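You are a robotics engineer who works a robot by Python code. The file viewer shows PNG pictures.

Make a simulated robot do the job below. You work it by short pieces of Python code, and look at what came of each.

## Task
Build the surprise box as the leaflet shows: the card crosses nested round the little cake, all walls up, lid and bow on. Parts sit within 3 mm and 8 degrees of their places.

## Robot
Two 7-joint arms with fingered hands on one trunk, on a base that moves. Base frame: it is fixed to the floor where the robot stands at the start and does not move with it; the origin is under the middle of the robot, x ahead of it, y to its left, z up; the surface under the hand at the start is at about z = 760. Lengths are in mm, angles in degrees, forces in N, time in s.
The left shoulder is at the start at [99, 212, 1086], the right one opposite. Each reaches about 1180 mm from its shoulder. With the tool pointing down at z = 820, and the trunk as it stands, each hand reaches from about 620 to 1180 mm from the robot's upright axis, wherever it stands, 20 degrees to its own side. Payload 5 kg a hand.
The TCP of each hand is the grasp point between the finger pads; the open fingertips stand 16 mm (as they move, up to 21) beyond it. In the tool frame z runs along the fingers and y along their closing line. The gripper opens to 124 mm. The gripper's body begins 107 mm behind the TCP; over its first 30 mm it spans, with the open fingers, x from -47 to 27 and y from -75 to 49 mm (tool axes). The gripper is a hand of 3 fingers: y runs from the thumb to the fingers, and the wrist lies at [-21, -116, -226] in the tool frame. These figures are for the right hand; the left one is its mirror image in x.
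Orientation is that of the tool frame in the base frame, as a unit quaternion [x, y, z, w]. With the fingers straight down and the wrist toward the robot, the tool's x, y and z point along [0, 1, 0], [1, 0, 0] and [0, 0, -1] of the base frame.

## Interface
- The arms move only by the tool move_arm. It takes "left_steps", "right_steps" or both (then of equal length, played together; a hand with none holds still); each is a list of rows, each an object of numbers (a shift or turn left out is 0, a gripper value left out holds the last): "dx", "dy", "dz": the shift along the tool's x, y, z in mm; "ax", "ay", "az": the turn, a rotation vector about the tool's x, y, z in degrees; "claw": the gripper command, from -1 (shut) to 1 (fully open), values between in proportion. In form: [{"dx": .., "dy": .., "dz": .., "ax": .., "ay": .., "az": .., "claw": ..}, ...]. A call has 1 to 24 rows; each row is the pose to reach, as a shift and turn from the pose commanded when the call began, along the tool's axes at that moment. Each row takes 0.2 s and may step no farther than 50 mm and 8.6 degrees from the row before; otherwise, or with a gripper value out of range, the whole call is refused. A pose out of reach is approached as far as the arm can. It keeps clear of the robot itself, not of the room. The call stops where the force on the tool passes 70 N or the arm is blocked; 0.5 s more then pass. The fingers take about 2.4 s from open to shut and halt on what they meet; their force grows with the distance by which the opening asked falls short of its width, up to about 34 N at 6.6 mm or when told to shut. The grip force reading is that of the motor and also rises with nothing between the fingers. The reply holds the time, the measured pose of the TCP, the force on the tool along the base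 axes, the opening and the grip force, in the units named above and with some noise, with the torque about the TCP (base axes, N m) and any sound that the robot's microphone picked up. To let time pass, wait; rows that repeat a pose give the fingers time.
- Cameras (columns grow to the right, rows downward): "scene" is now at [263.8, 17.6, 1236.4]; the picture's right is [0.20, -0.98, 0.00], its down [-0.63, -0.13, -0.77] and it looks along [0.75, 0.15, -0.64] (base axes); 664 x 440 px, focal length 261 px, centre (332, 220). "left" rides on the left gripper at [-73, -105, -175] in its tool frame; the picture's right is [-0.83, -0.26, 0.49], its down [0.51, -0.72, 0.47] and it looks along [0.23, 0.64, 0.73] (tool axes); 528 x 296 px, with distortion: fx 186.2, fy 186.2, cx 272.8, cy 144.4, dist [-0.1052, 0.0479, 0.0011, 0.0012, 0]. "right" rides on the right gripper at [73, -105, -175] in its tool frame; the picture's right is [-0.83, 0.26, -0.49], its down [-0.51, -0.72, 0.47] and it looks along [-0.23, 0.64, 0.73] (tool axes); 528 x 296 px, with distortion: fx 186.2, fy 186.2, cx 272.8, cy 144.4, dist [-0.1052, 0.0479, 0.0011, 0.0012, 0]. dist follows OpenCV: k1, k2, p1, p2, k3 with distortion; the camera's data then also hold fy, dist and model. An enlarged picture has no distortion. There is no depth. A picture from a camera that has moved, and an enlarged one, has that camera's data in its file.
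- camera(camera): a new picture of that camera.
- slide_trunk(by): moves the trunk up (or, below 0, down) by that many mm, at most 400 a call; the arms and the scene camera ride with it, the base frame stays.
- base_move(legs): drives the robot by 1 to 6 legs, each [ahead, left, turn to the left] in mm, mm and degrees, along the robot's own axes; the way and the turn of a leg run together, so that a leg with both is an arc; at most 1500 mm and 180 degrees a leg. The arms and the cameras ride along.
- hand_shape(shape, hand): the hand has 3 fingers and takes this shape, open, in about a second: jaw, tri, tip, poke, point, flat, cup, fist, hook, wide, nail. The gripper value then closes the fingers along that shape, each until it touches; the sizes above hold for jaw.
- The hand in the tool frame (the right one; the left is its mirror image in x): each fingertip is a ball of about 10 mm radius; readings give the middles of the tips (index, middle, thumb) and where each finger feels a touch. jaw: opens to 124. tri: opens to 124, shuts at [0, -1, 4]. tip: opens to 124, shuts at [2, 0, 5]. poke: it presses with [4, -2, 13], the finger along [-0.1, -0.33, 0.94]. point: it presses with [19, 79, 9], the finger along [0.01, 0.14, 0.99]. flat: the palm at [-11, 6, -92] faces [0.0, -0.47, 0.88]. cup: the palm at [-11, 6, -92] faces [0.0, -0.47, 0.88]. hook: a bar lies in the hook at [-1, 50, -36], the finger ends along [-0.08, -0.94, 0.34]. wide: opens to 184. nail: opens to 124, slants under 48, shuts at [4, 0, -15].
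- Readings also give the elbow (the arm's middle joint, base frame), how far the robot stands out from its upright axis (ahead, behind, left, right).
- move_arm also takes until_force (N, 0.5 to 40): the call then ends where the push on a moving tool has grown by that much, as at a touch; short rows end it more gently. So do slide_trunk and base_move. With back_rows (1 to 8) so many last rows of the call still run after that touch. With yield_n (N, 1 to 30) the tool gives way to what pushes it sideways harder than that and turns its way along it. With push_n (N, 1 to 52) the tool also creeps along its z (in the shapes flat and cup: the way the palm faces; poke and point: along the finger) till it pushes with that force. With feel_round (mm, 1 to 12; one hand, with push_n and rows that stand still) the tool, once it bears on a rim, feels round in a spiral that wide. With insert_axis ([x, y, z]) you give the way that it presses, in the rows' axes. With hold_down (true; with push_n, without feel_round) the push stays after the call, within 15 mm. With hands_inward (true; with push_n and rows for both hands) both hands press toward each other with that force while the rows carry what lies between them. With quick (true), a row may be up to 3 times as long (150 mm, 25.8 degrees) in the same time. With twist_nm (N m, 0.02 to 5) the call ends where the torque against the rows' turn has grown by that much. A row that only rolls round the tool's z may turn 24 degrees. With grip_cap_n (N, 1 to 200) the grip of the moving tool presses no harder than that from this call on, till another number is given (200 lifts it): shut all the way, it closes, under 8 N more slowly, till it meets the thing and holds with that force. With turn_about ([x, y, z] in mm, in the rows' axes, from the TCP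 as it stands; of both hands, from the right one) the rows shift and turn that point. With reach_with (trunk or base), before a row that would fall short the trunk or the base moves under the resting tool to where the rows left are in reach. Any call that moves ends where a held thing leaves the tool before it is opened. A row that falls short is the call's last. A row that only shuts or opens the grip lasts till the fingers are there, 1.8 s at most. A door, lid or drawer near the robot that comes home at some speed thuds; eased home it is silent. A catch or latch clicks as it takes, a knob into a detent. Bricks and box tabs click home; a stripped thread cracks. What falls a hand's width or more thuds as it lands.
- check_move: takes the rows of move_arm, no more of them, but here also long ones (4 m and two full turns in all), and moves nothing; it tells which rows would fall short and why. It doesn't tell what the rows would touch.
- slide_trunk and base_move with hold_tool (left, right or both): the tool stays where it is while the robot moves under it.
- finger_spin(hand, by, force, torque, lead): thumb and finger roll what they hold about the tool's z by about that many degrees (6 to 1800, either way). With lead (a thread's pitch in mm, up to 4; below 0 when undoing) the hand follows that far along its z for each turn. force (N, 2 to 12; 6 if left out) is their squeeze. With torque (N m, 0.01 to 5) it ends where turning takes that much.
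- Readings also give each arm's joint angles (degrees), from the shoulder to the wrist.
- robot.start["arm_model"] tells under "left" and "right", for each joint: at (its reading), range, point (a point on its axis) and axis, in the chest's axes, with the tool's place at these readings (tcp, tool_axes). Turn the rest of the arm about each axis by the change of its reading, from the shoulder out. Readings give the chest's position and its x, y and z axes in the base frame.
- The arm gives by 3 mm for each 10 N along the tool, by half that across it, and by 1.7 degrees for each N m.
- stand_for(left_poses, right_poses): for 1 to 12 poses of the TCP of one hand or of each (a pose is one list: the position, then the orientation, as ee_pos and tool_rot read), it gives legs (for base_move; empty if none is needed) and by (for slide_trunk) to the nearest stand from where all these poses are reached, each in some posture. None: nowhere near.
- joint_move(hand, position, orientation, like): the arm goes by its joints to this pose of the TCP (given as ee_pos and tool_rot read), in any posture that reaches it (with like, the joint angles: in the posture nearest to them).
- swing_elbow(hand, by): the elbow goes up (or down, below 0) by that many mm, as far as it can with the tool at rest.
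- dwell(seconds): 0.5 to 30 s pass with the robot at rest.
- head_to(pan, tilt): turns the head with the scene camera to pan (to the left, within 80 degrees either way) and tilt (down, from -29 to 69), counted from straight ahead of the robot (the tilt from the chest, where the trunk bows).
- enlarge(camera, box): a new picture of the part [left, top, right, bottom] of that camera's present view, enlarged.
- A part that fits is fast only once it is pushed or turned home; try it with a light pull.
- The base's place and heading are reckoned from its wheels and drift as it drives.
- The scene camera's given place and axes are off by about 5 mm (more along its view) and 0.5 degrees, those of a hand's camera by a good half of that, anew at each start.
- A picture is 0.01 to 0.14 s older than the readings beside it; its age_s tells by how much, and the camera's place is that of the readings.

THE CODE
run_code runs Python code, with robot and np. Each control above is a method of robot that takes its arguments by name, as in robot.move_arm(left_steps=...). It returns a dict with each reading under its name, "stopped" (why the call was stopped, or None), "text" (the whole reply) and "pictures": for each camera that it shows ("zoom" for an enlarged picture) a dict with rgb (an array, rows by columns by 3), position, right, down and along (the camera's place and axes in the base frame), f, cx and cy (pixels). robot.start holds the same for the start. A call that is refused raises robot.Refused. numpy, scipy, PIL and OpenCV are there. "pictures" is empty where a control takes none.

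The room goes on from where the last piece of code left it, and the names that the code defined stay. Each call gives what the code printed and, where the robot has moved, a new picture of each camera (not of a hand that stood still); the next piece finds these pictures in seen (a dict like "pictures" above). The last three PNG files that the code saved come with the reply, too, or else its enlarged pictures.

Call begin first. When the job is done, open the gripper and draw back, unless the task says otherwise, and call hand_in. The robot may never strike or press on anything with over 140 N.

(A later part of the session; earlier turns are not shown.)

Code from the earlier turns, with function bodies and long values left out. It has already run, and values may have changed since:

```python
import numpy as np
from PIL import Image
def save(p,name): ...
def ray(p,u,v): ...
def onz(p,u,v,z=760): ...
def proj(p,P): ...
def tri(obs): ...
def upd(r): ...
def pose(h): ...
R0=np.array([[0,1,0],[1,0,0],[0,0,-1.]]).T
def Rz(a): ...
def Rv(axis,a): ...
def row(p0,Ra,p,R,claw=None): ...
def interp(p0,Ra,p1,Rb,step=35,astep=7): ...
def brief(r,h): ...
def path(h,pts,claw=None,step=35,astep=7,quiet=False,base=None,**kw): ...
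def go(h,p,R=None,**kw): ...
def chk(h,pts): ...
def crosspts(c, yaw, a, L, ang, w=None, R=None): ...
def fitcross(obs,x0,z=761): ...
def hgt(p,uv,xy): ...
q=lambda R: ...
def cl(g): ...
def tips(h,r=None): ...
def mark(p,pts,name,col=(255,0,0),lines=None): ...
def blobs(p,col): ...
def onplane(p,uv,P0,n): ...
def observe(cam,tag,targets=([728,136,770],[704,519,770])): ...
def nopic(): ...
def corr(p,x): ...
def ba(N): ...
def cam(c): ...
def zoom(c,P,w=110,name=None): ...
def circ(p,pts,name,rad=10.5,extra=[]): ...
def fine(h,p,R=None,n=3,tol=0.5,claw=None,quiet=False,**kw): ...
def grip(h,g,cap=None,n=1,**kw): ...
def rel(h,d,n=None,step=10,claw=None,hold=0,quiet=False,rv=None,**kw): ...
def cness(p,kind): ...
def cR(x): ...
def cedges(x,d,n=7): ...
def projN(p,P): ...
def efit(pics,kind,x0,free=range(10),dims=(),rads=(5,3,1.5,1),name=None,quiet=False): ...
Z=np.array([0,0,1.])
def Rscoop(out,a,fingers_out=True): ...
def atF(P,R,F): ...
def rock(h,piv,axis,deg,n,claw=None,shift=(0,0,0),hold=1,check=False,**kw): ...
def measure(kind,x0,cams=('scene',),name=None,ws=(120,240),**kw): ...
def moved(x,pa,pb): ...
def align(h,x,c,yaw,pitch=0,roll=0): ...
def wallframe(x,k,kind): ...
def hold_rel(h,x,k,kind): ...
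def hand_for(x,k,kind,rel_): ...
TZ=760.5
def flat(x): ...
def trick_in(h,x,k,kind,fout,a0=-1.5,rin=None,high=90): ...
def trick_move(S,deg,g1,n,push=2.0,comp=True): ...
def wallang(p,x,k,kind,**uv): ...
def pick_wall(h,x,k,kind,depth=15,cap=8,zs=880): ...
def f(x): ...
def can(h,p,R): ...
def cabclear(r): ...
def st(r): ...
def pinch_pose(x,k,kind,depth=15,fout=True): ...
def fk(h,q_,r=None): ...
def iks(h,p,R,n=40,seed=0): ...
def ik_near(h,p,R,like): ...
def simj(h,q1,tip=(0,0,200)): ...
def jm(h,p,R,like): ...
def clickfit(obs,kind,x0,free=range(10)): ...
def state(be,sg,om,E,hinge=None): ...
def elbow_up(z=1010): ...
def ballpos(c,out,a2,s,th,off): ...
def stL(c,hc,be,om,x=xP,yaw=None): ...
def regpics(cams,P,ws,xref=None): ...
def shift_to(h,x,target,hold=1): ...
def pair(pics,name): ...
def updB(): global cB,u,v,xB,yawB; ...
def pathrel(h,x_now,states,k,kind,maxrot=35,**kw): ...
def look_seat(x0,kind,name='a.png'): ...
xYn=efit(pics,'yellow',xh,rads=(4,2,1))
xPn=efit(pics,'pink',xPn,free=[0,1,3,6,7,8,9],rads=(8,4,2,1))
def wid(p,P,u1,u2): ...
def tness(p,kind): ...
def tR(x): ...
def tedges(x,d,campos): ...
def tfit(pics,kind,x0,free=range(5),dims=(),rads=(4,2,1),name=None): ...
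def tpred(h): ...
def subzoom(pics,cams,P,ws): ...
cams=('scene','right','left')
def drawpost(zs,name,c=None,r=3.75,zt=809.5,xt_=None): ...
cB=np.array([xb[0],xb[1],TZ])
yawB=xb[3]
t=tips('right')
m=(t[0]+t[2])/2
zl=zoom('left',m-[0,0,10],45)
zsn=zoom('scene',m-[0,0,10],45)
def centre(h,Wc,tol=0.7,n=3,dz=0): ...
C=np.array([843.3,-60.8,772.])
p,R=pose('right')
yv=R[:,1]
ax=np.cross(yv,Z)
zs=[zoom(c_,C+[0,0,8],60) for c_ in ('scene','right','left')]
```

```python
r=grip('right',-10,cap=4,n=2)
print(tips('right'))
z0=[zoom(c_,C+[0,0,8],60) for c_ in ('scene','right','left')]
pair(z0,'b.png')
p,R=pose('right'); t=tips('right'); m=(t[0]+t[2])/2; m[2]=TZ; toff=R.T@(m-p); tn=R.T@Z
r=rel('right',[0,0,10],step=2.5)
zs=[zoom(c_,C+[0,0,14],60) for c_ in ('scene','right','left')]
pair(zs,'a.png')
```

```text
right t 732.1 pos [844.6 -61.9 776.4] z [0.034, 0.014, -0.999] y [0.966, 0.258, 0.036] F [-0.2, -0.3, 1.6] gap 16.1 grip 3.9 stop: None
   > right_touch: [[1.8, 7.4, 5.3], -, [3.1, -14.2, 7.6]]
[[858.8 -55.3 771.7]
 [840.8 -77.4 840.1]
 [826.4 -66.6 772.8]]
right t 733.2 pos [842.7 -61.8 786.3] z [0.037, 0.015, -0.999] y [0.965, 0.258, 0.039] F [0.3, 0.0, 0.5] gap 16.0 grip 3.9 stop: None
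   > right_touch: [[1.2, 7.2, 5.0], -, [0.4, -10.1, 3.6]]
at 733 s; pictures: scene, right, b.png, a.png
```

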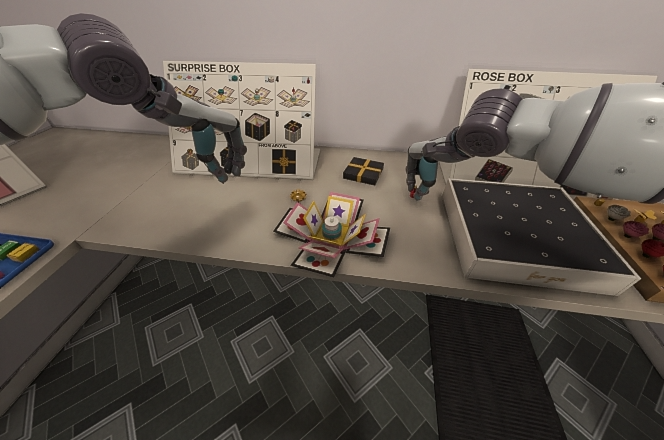

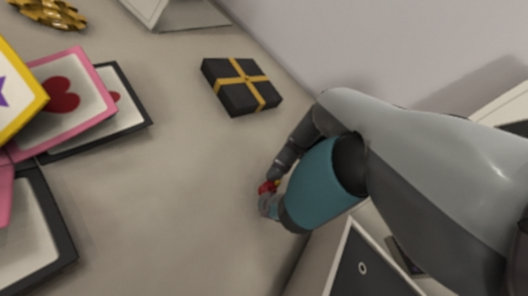

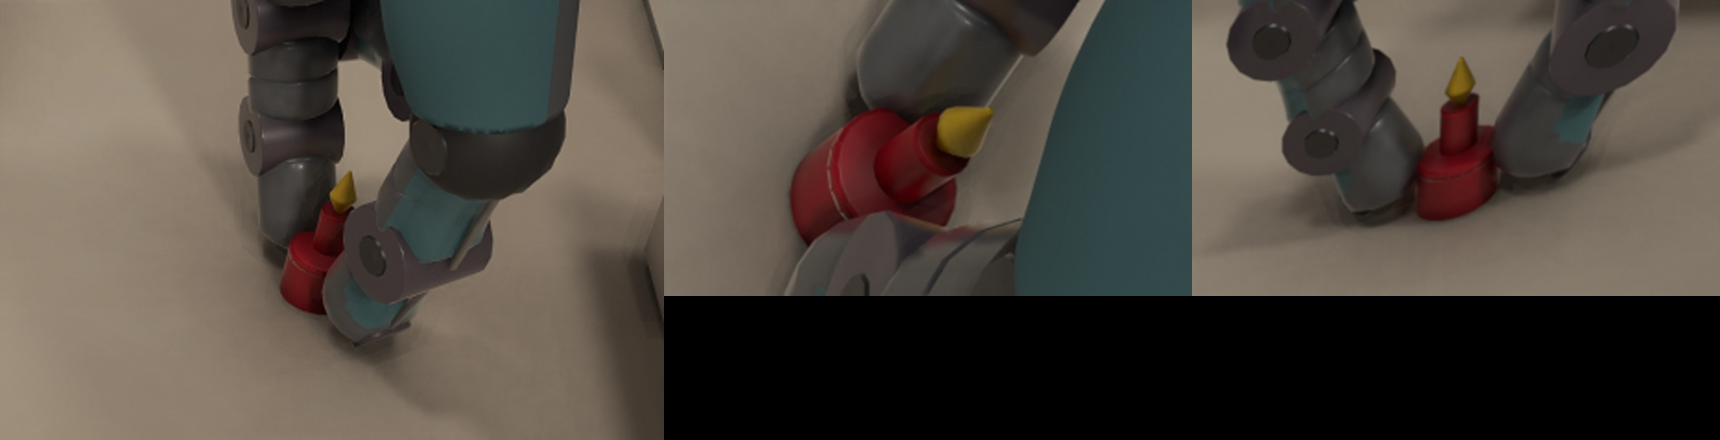

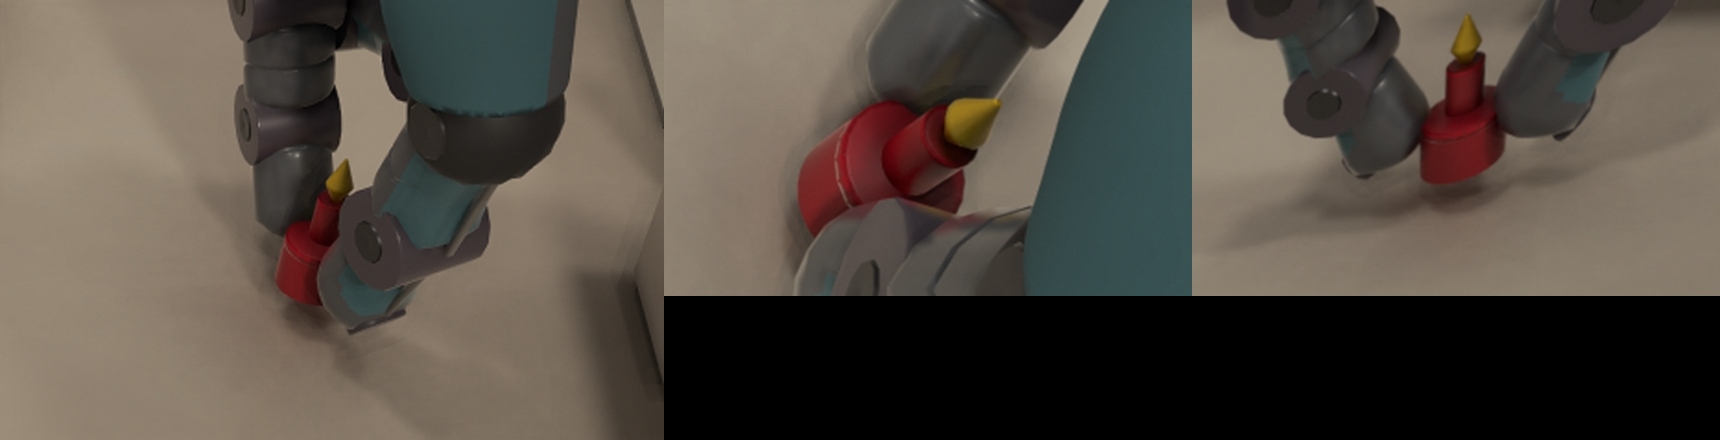

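```python
p,R=pose('right'); RK2=Rz(14)@R
r=rel('right',[0,0,75],step=12,quiet=True)
tgt=np.array([cB[0],cB[1],845.])-RK2@toff
r=go('right',tgt,RK2,step=20,astep=5); st(r)
updB()
tgt=np.array([cB[0],cB[1],818.])-RK2@toff
r=fine('right',tgt,RK2)
print(tpred('right'))
pics=regpics(cams,cB+[0,0,25],(200,200,200))
zs=subzoom(pics,cams,cB+[0,0,67],(66,66,66))
drawpost([zs[0],zs[2]],'a.png',zt=810)
drawpost([zs[1]],'b.png')
```

```text
right t 738.2 pos [703.7 145.1 860.3] z [0.033, 0.02, -0.999] y [0.876, 0.481, 0.038] F [-0.2, 0.5, 0.2] gap 14.3 grip 3.8 stop: None
   > right_touch: [[3.3, 5.7, 5.5], -, [0.8, -12.3, 4.4]]
None [500.2, -363.7, 1098.4] 478 [137.3, 39.1, -94.9, 120.4, 63.0, -64.6, 60.4]
black xyz [701.2 146.8 761.5] yaw,pitch,roll [-15.4   0.    0. ] walls [ 9.5  7.6 12.4 11. ] n [89] med 0.11 {}
right t 740.6 pos [704.6 146.9 834.9] z [0.033, 0.029, -0.999] y [0.875, 0.481, 0.043] F [0.0, -1.0, -0.5] gap 11.2 grip 3.0 stop: None
   > right_touch: [[3.0, 6.1, 5.0], -, [1.4, -11.9, 4.6]]
[702.5 147.4 819.    0.4  -0.2]
  reg scene [-0.  -0.1]
  reg right [-0.8  1.1]
  reg left [-1.4 -0.5]
at 741 s; pictures: scene, right, a.png, b.png
```

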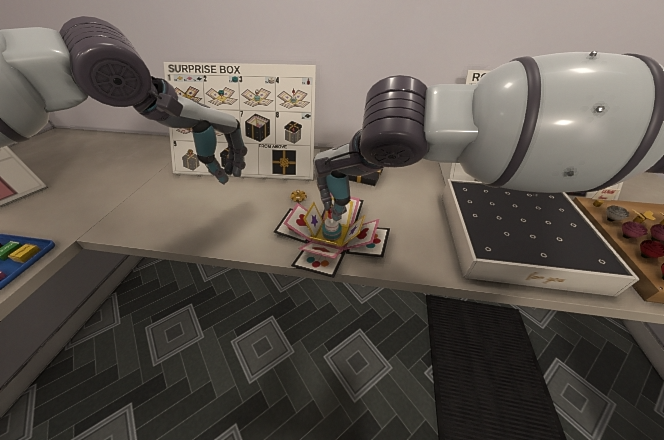

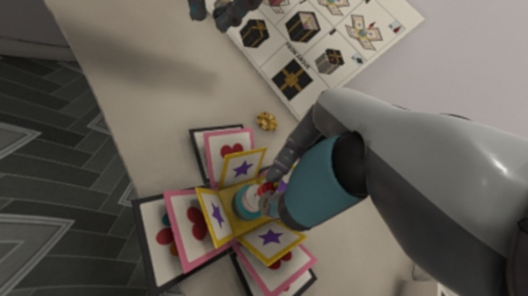

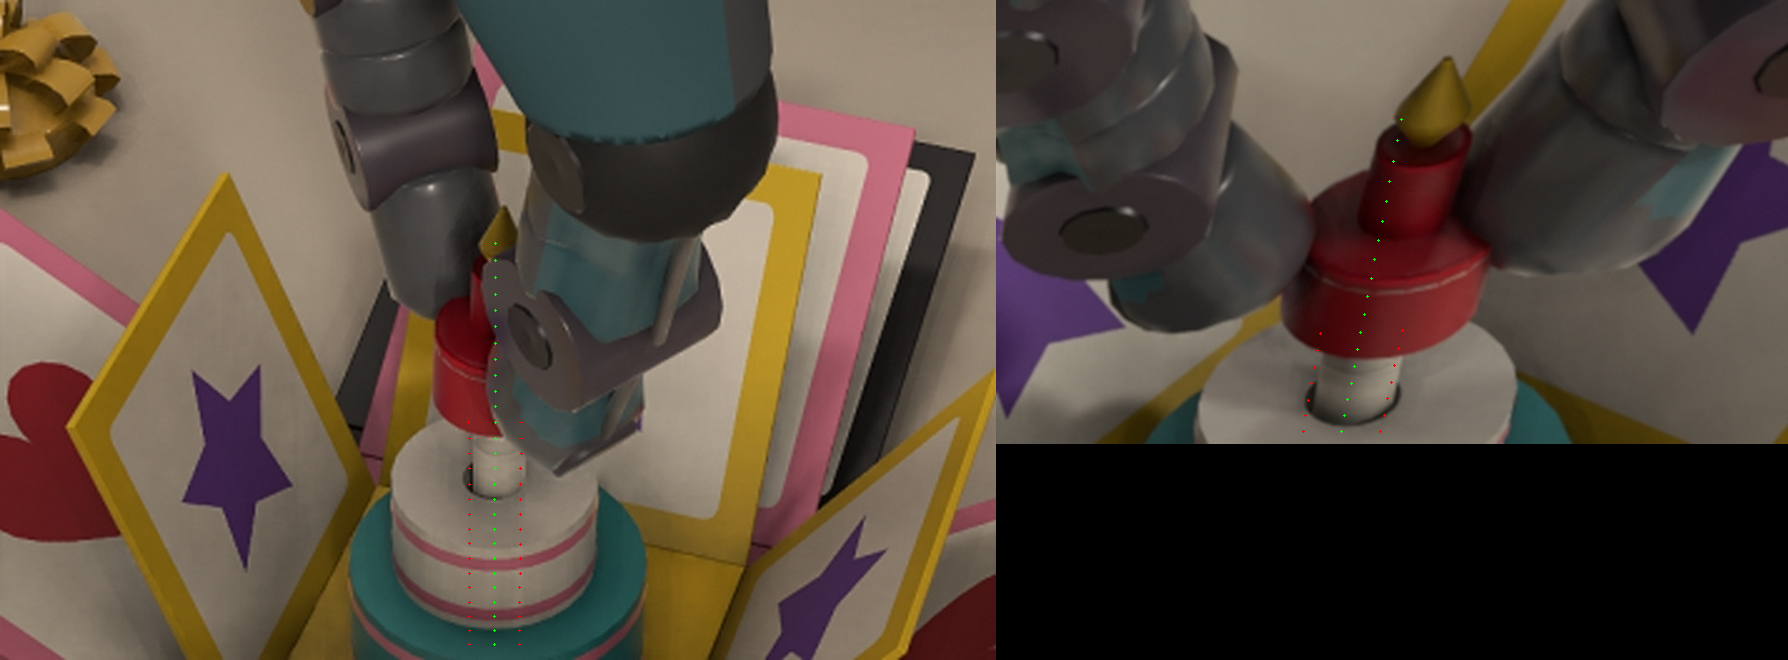

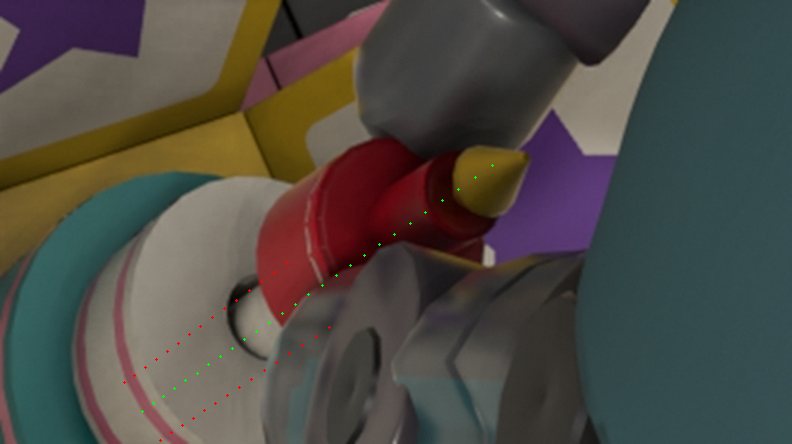

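```python
X,e=tri([(zs[0],504/1.5,206/1.5),(zs[2],(1449-996)/1.5,57/1.5),(zs[1],529/1.5,152/1.5)]); print('tip',X,e)
r=rel('right',[0.3,-0.4,-11],step=2.2,until_force=1.5)
zs=subzoom(pics,cams,cB+[0,0,60],(66,66,66))
zs=[zoom(c_,cB+[0,0,60],66) for c_ in cams]
pair(zs,'a.png')
```

```text
tip [698.7 146.  851.4] [0.5, 0.3, 0.3]
right t 742.3 pos [705.5 145.9 823. ] z [0.033, 0.029, -0.999] y [0.875, 0.481, 0.043] F [0.4, -0.2, 0.8] gap 11.2 grip 3.1 stop: None
   > right_touch: [[3.2, 5.7, 5.1], -, [1.2, -11.3, 5.2]]
at 742 s; pictures: scene, right, a.png
```

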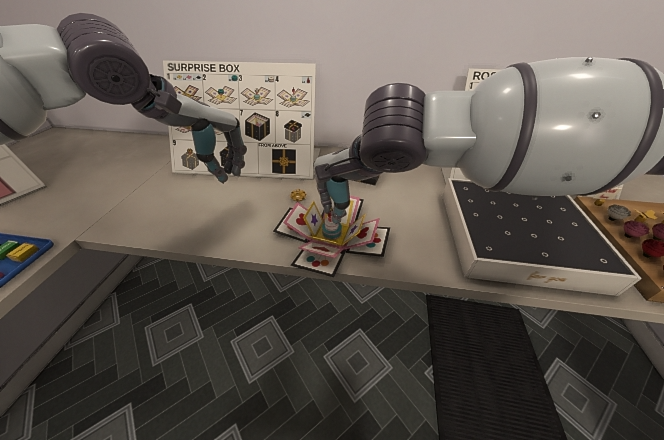

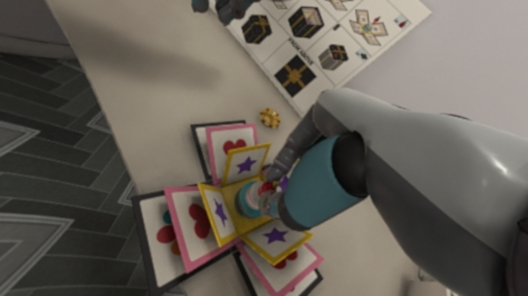

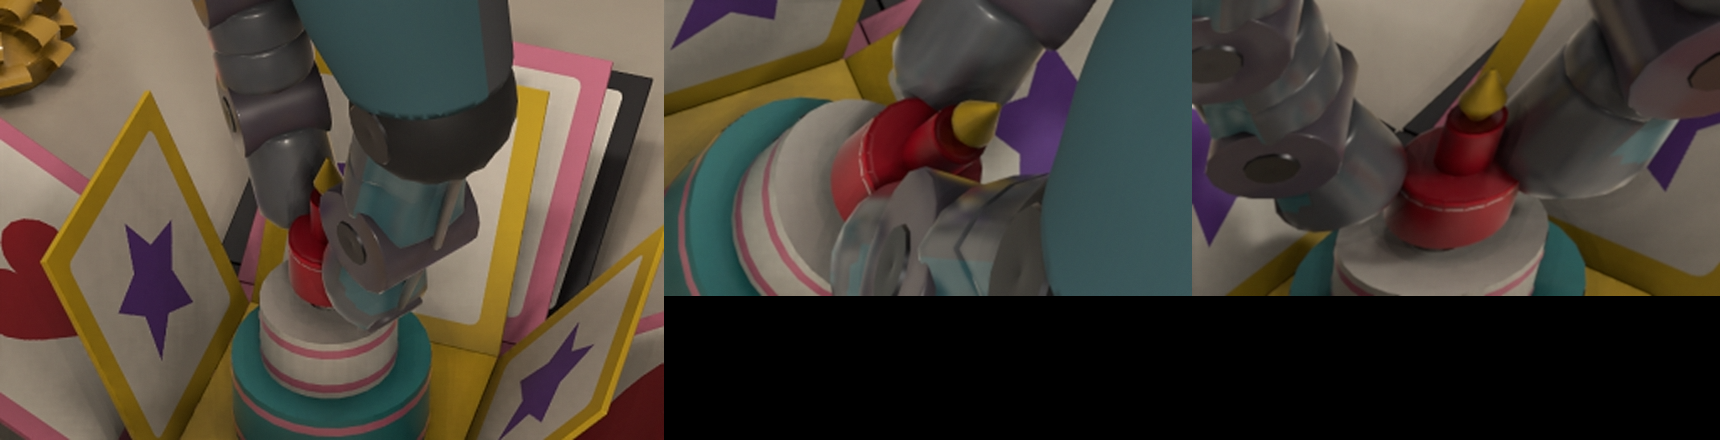

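```python
r=rel('right',[-0.7,0,-9],step=1.5,until_force=3)
print(r['text'][-300:])
zs=[zoom(c_,cB+[0,0,55],66) for c_ in cams]
pair(zs,'a.png')
```

```text
right t 744.4 pos [704.6 147.3 817.3] z [0.029, 0.029, -0.999] y [0.875, 0.483, 0.04] F [0.9, -0.8, 1.4] gap 11.7 grip 2.7 stop: stopped in row 7 (right hand): the force on the tool changed by as much as was asked; the commanded pose now lies on the row's line, as far along as the tool got
   > right_touch: [[2.7, 7.4, 4.6], -, [1.3, -10.7, 5.7]]
   > heard: snap
 1050.3]
chest axes: [[0.7823, -0.003, -0.6229], [0.0039, 1.0, 0.0001], [0.6228, -0.0025, 0.7823]]
head pan, tilt: [3.1, 42.0]
heard: snap
stopped in row 7 (right hand): the force on the tool changed by as much as was asked; the commanded pose now lies on the row's line, as far along as the tool got
at 744 s; pictures: scene, right, a.png
```

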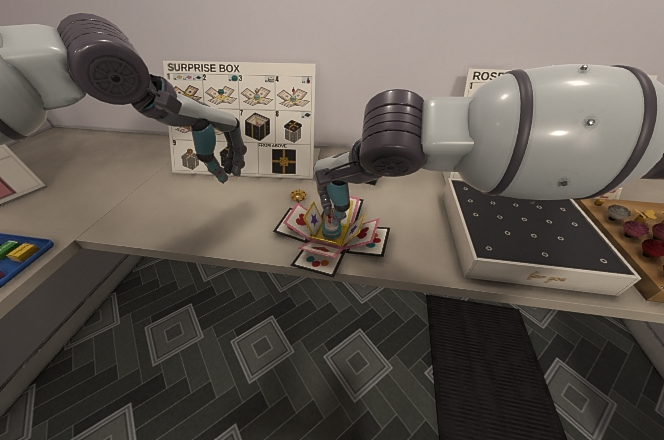

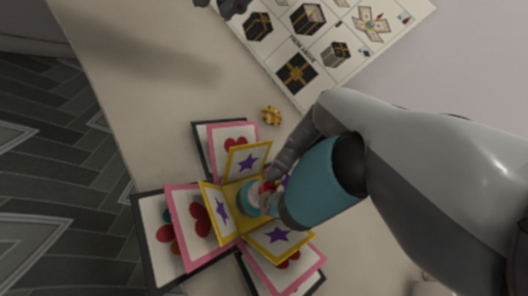

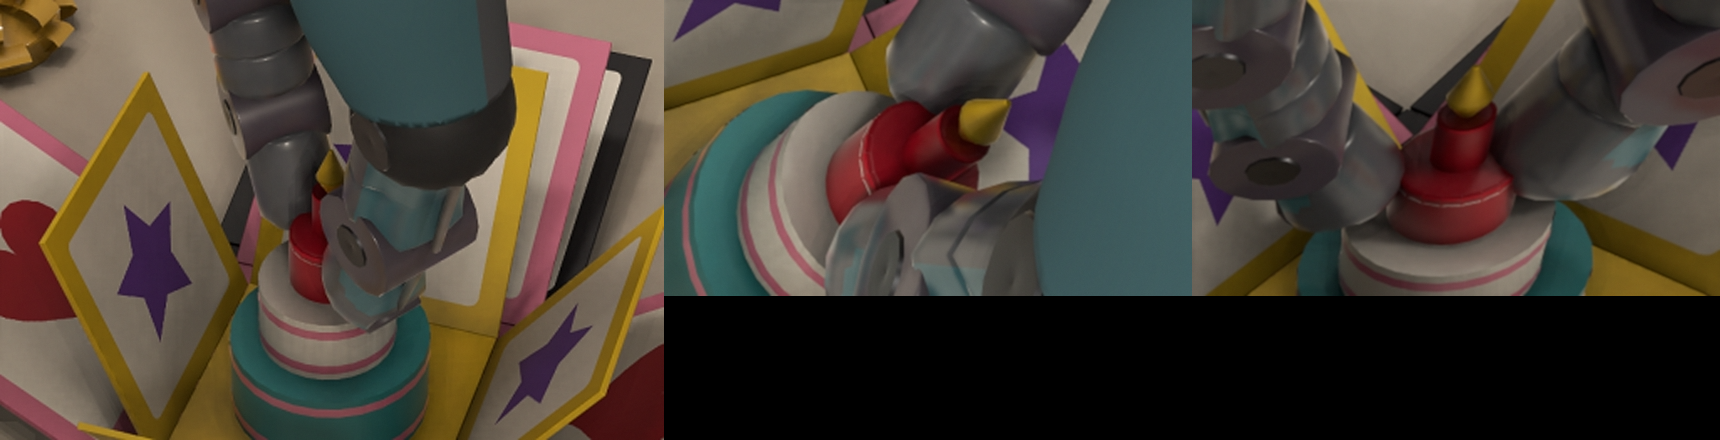

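```python
r=grip('right',30,n=2)
r=rel('right',[0,0,70],step=10,until_force=3)
updB()
pics=regpics(cams,cB+[0,0,25],(200,200,200))
zs=subzoom(pics,cams,cB+[0,0,40],(80,80,80))
pair(zs,'a.png')
xPn=measure('pink',np.r_[cB[0],cB[1],xPn[2:]],cams=('scene','left'),name='b.png',rads=(5,3,2,1))
xYn=measure('yellow',np.r_[cB[0],cB[1],xYn[2:]],cams=('scene','left'),name='c.png',rads=(5,3,2,1))
```

```text
right t 746.0 pos [704.  146.4 816.5] z [0.031, 0.028, -0.999] y [0.876, 0.481, 0.041] F [0.0, 0.2, 0.0] gap 28.5 grip 0.1 stop: None
right t 749.2 pos [705.6 146.2 888. ] z [0.029, 0.025, -0.999] y [0.874, 0.485, 0.037] F [0.4, -0.3, 0.3] gap 29.1 grip 0.0 stop: None
black xyz [700.4 146.9 761.5] yaw,pitch,roll [-15.5   0.    0. ] walls [12.9  7.8 12.5 11.5] n [88] med 0.09 {}
  reg scene [-0.1 -0.1]
  reg right [-1.4  1.4]
  reg left [-1.5 -0.5]
pink xyz [702.2 146.1 760.9] yaw,pitch,roll [-15.9  -1.    0.2] walls [31.9 30.2 35.7 36. ] n [145, 137] med 0.29 {}
yellow xyz [702.  146.5 761.6] yaw,pitch,roll [-15.3  -0.2  -0.1] walls [55.4 68.6 51.5 55.4] n [145, 142] med 0.21 {}
at 749 s; pictures: scene, right, a.png, b.png, c.png
```

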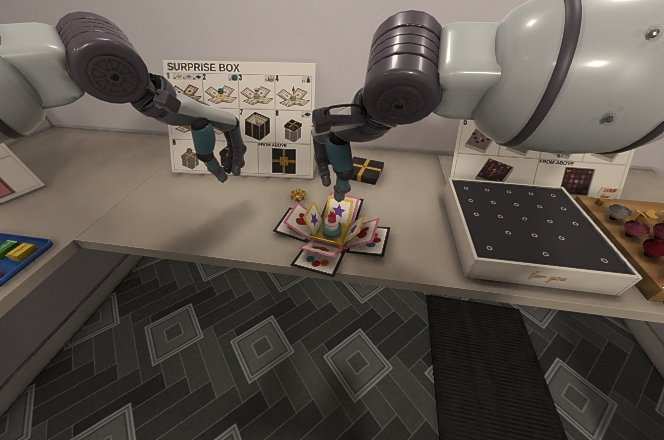

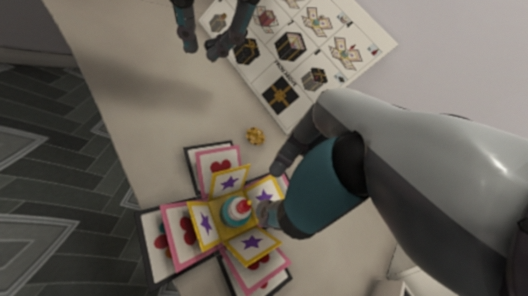

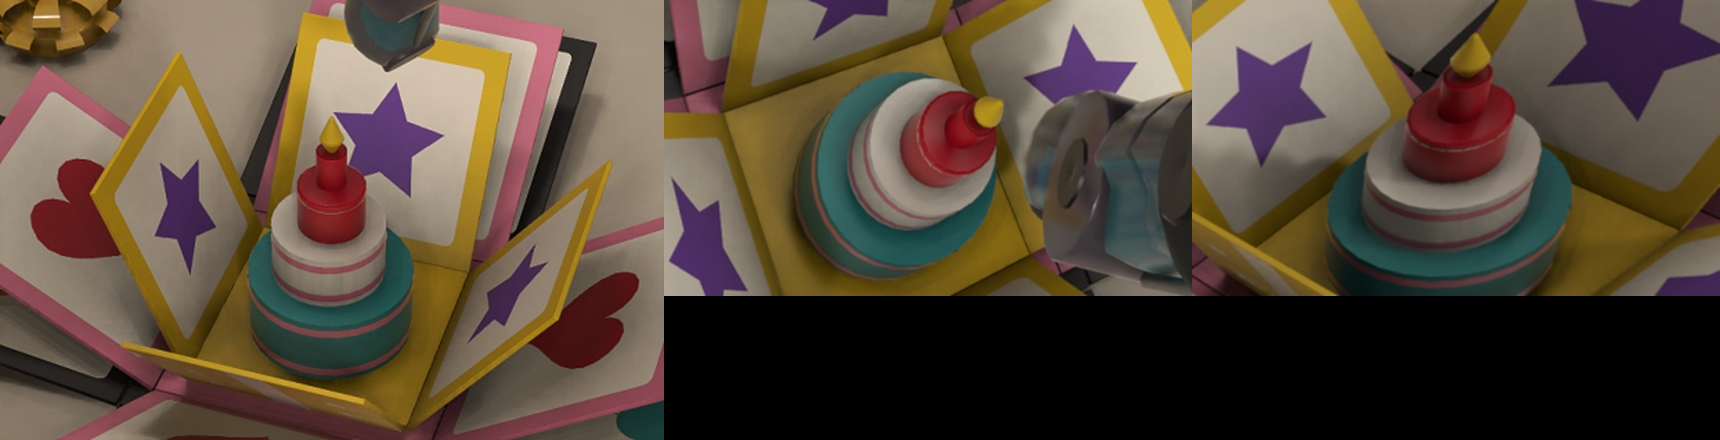

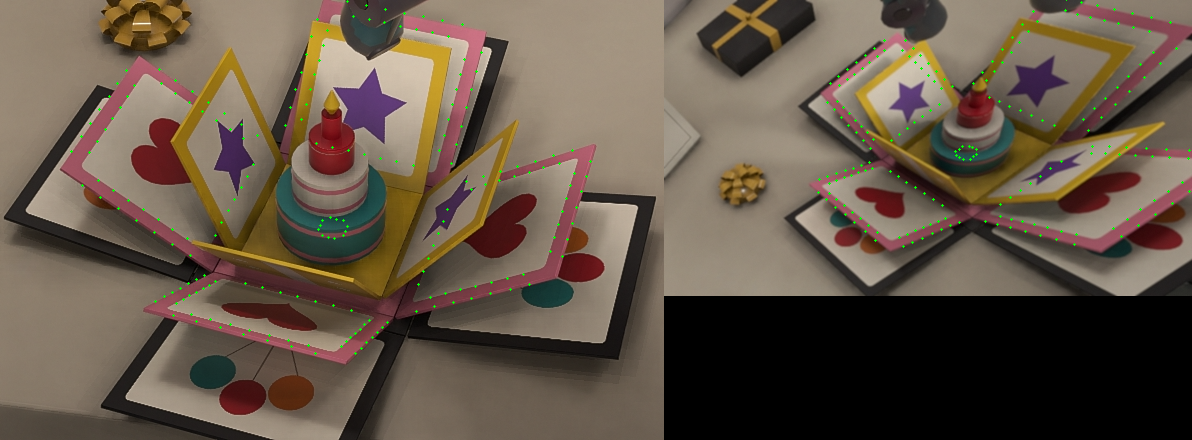

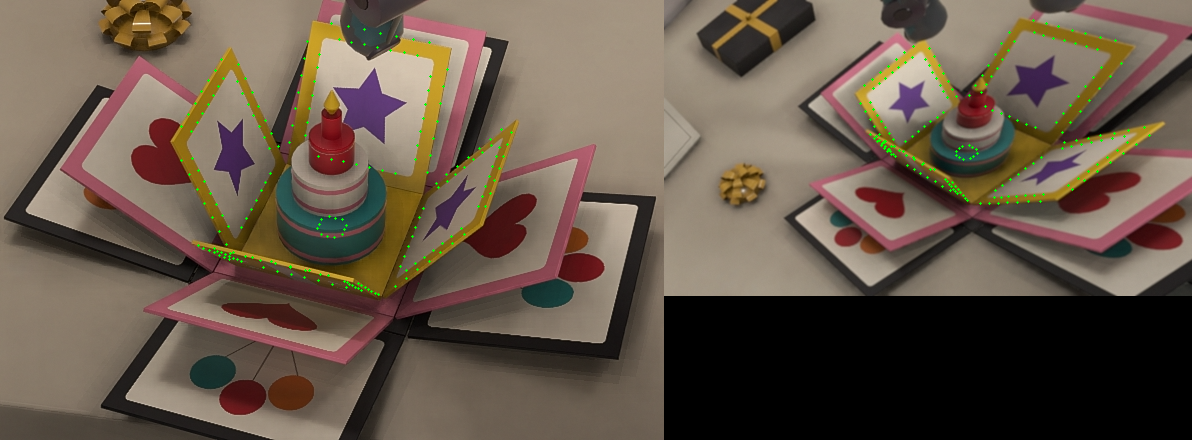

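```python
v=np.array([np.cos(np.radians(yawB)),np.sin(np.radians(yawB)),0]); u=np.cross(Z,v)
RV=Rz(yawB)@R0; RU=Rz(yawB+90)@R0
for R_ in (RV,RU):
    print(can('right',cB+[0,0,130],R_), can('right',cB+[0,0,45],R_))
r=go('right',cB+[0,0,140],RV); st(r)
r=upd(robot.hand_shape(shape='wide',hand='right'))
WT=[]
for c_ in (1,0.8,0.6,0.4,0.2,0,-0.2,-0.35,-0.5):
    r=upd(robot.move_arm(right_steps=[dict(claw=c_)],grip_cap_n=10))
    WT.append((c_,r['right_finger_gap'],np.array(r['right_fingertips'])))
    print(c_,r['right_finger_gap'],r['right_fingertips'])
    if c_ in (0.8,0.2,-0.35):
        zl=zoom('left',cB+[0,0,160],260); 
        Image.fromarray(zl['rgb']).save({0.8:'a.png',0.2:'b.png',-0.35:'c.png'}[c_])
```

```text
every row is in reach every row is in reach
every row is in reach every row is in reach
right t 751.1 pos [698.5 147.6 898.8] z [-0.001, 0.002, -1.0] y [0.963, -0.269, -0.002] F [-0.5, -0.2, -0.2] gap 29.1 grip 0.0 stop: None
None [534.8, -281.9, 1149.8] 567 [143.0, 27.9, -94.8, 117.8, 66.6, -95.2, 103.9]
1 184.0 [[9.2, 100.4, -19.3], [-15.3, 100.6, -17.4], [0.0, -103.3, -20.0]]
0.8 168.7 [[7.7, 90.6, -10.0], [-15.7, 91.4, -10.1], [-0.1, -91.7, -9.8]]
0.6 148.4 [[7.9, 82.3, -2.3], [-16.2, 83.0, -1.5], [0.2, -84.2, -5.5]]
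0.4 130.6 [[7.9, 70.6, 3.2], [-14.8, 73.8, 2.6], [0.0, -71.3, 2.0]]
0.2 112.8 [[8.2, 58.9, 8.0], [-15.6, 65.4, 5.3], [-0.3, -65.5, 3.9]]
0 92.1 [[7.6, 55.4, 4.6], [-15.8, 55.4, 4.2], [0.2, -56.8, 4.1]]
-0.2 74.0 [[7.1, 45.9, 5.1], [-14.7, 47.0, 4.8], [0.0, -48.2, 3.6]]
-0.35 58.5 [[7.9, 38.0, 5.7], [-14.7, 38.5, 4.6], [-1.3, -38.8, 4.4]]
-0.5 43.7 [[8.2, 31.0, 5.4], [-15.1, 32.1, 5.2], [0.0, -32.3, 4.6]]
at 762 s; pictures: scene, right, a.png, b.png, c.png
```

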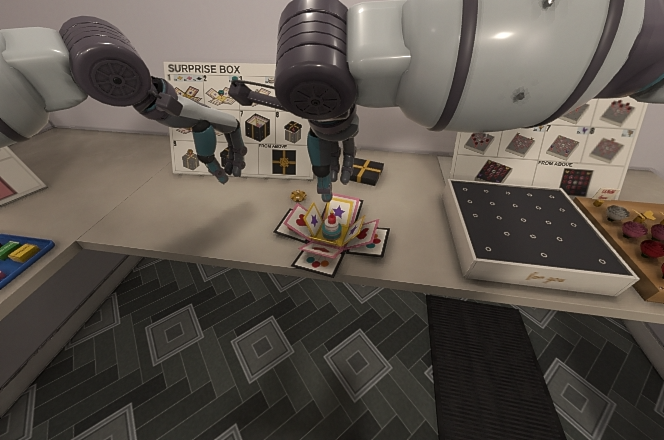

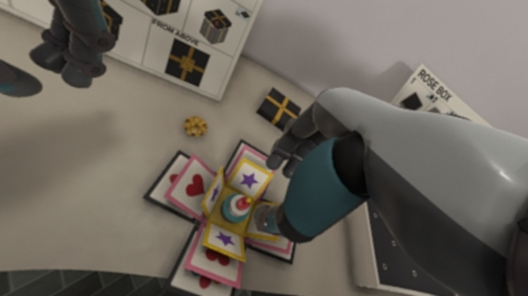

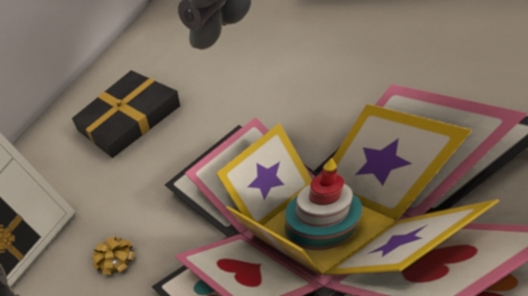

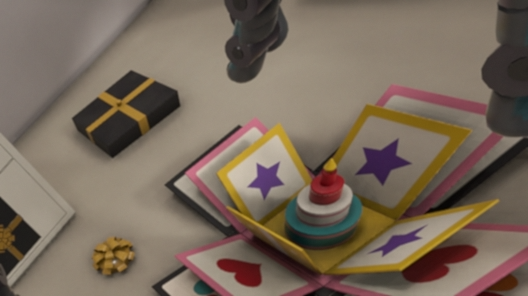

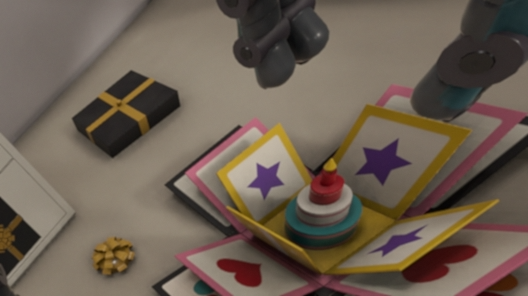

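```python
def claw(h,c_,n=2,cap=None,quiet=False):
    kw={} if cap is None else dict(grip_cap_n=cap)
    r=upd(robot.move_arm(**{h+'_steps':[dict(claw=c_)]*n},**kw))
    if not quiet: brief(r,h)
    return r
def loc(P):
    P=np.atleast_2d(P)-cB; return np.stack([P@v,P@u,P[:,2]],1)
def wl(a,b,h): return cB+a*v+b*u+h*Z
claw('right',0.57)
r=fine('right',wl(0,-1.5,75),RV)
print(loc(tips('right')))
r=fine('right',wl(0,-1.5,47.5),RV,until_force=2)
print(loc(tips('right')))
zs=[zoom(c_,cB+[0,0,40],200) for c_ in cams]
pair(zs,'a.png')
```

```text
right t 764.6 pos [698.4 147.4 898.8] z [-0.002, -0.001, -1.0] y [0.964, -0.268, -0.001] F [0.0, -0.5, -0.3] gap 143.7 grip 0.0 stop: None
right t 767.9 pos [701.1 147.2 835.9] z [-0.002, -0.001, -1.0] y [0.964, -0.268, -0.001] F [-0.4, 0.5, -0.6] gap 143.8 grip 0.1 stop: None
[[ 82.    9.4  77.2]
 [ 82.6 -16.1  76.9]
 [-82.7   0.2  78.3]]
right t 771.2 pos [700.5 145.6 808. ] z [0.002, 0.001, -1.0] y [0.963, -0.27, 0.001] F [0.3, 0.3, 0.2] gap 143.8 grip 0.1 stop: None
[[ 81.8   7.5  49.5]
 [ 82.4 -18.   49.2]
 [-82.8  -1.3  50.2]]
at 771 s; pictures: scene, right, a.png
```

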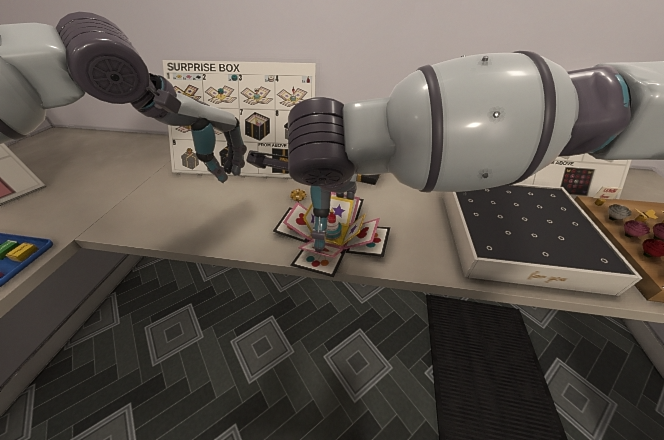

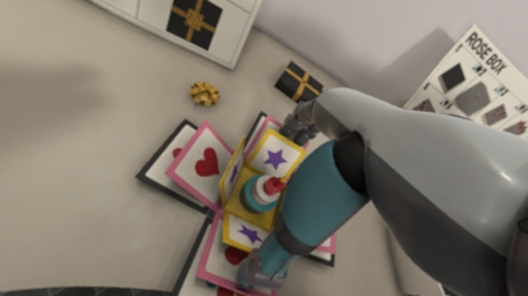

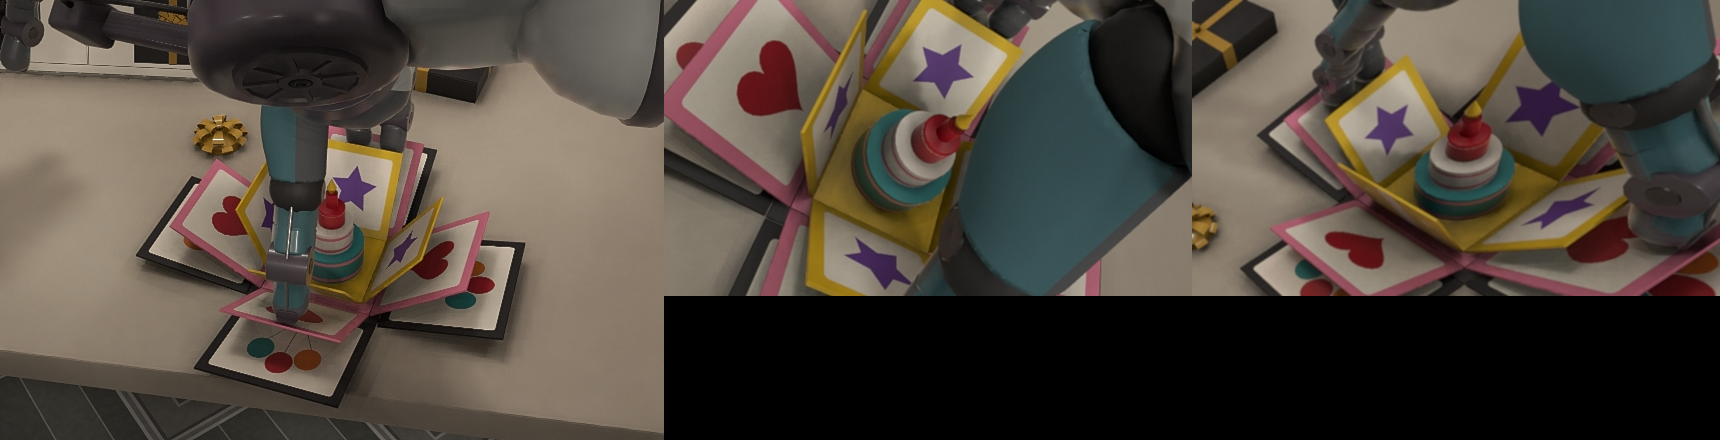

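```python
claw('right',0.4,cap=2); print(loc(tips('right')))
claw('right',0.2); print(loc(tips('right')))
zs=[zoom(c_,cB+[0,0,40],170) for c_ in cams]
pair(zs,'a.png')
```

```text
right t 772.5 pos [700.5 145.6 808.2] z [0.002, 0.001, -1.0] y [0.963, -0.27, 0.001] F [0.3, 0.9, 0.3] gap 134.4 grip 2.5 stop: None
[[ 74.6   6.1  45.7]
 [ 76.5 -17.4  46. ]
 [-75.5  -1.2  47.8]]
right t 773.1 pos [700.5 145.6 808.1] z [0.002, 0.001, -1.0] y [0.963, -0.27, 0.001] F [0.6, 0.1, 0.7] gap 134.5 grip 2.2 stop: None
[[ 74.6   6.1  45.6]
 [ 76.5 -17.4  45.9]
 [-75.5  -1.2  47.7]]
at 773 s; pictures: scene, right, a.png
```

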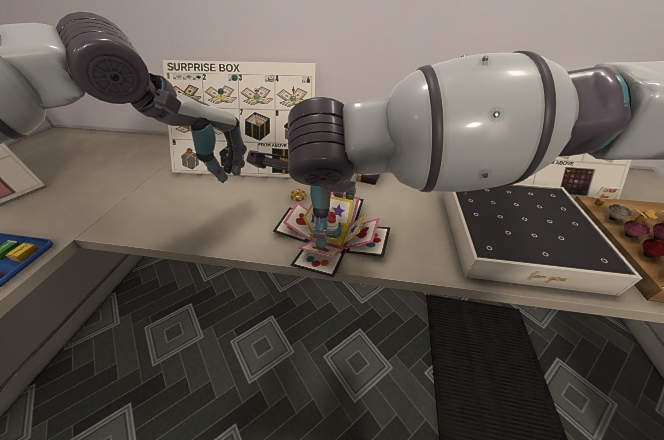

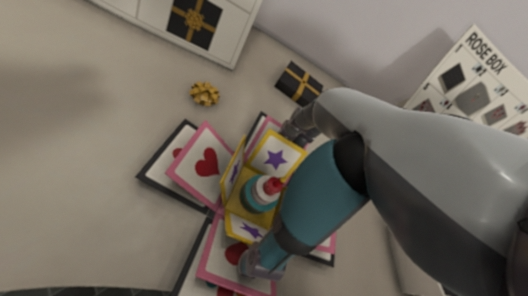

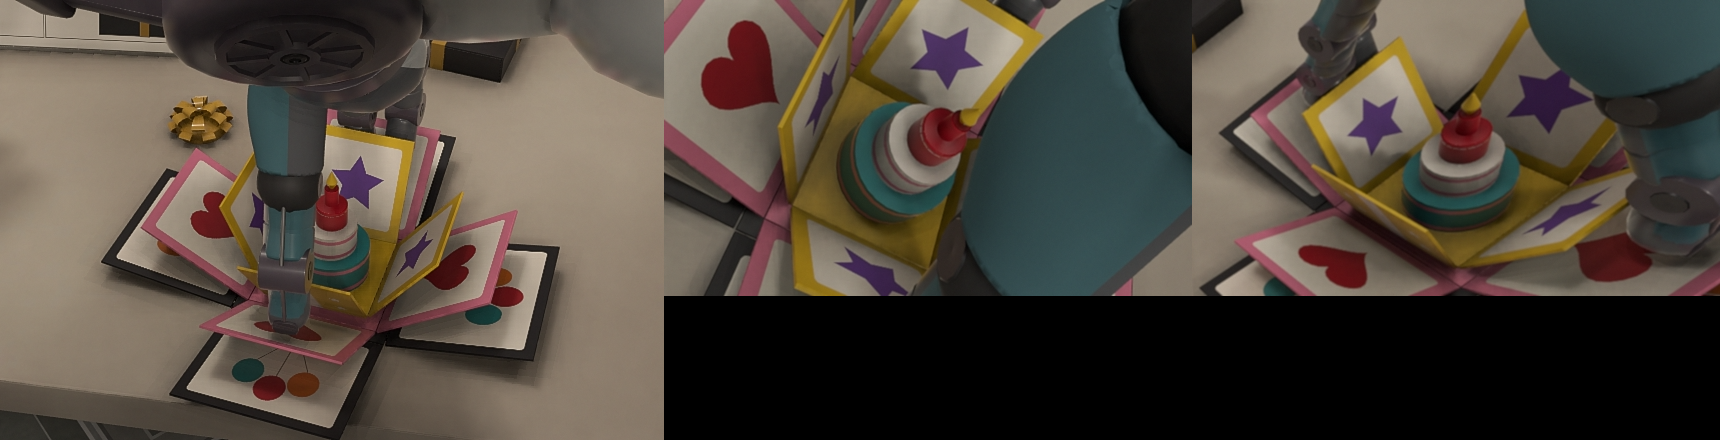

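```python
claw('right',0.3,cap=6); print(loc(tips('right')))
claw('right',0.1); print(loc(tips('right')))
zs=[zoom(c_,cB+[0,0,40],170) for c_ in cams]
pair(zs,'a.png')
```

```text
right t 774.0 pos [700.6 145.6 808.4] z [0.003, -0.0, -1.0] y [0.962, -0.273, 0.003] F [0.3, 0.3, 2.1] gap 118.9 grip 3.9 stop: None
   > right_touch: [[9.7, 60.1, -9.7], -, -]
[[ 71.3   6.5  45.1]
 [ 73.4 -17.5  45.3]
 [-69.5  -2.   45.8]]
right t 775.5 pos [700.5 145.6 807.9] z [0.002, 0.001, -1.0] y [0.963, -0.27, 0.001] F [-0.5, -0.4, 0.2] gap 101.4 grip 6.0 stop: stopped in row 2 (right hand): the held thing left the tool; the commanded pose is now the measured one
[[ 57.2   6.9  41.5]
 [ 60.5 -17.6  42.9]
 [-56.5  -1.   42.9]]
at 776 s; pictures: scene, right, a.png
```

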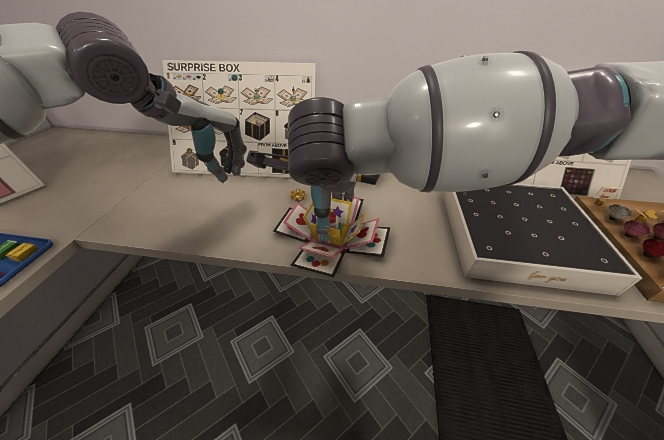

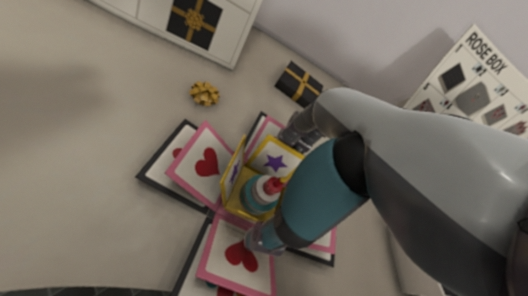

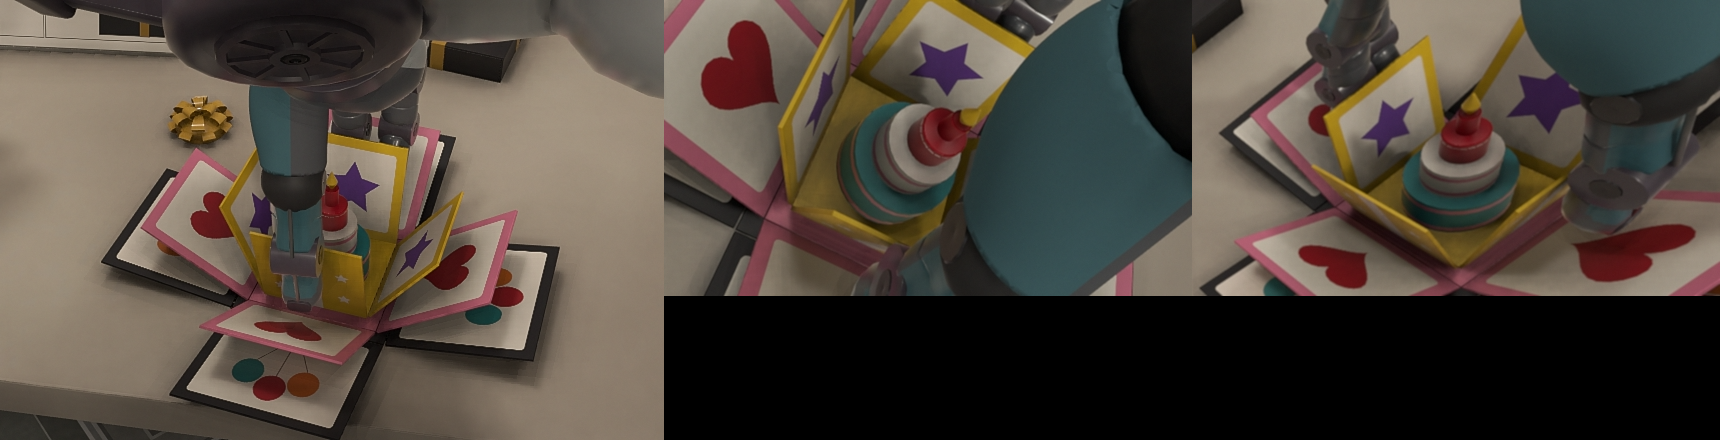

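```python
r=rel('right',[0,0,13],step=4); print(loc(tips('right')))
claw('right',-0.1,cap=8); print(loc(tips('right')))
claw('right',-0.24); print(loc(tips('right')))
zs=[zoom(c_,cB+[0,0,40],170) for c_ in cams]
pair(zs,'a.png')
```

```text
right t 776.5 pos [700.2 145.6 808.1] z [0.002, 0.001, -1.0] y [0.963, -0.27, 0.001] F [-0.3, 0.1, 0.1] gap 100.3 grip 0.1 stop: stopped in row 2 (right hand): the held thing left the tool; the commanded pose is now the measured one
[[ 61.8   6.5  42.6]
 [ 60.2 -17.7  43.1]
 [-61.5  -1.2  43.6]]
right t 778.6 pos [700.  145.7 808.3] z [0.002, 0.001, -1.0] y [0.963, -0.27, 0.001] F [0.9, 0.4, 0.1] gap 83.7 grip 0.1 stop: stopped in row 2 (right hand): the held thing left the tool; the commanded pose is now the measured one
[[ 50.2   6.8  42.8]
 [ 51.  -16.4  42.9]
 [-52.4  -1.1  43.2]]
right t 779.9 pos [700.  145.6 808.3] z [0.002, 0.001, -1.0] y [0.963, -0.27, 0.001] F [-0.6, 1.0, 0.4] gap 62.0 grip 3.8 stop: None
[[ 40.8   6.7  42.8]
 [ 41.9 -16.3  43.5]
 [-37.8  -0.7  43.9]]
at 780 s; pictures: scene, right, a.png
```

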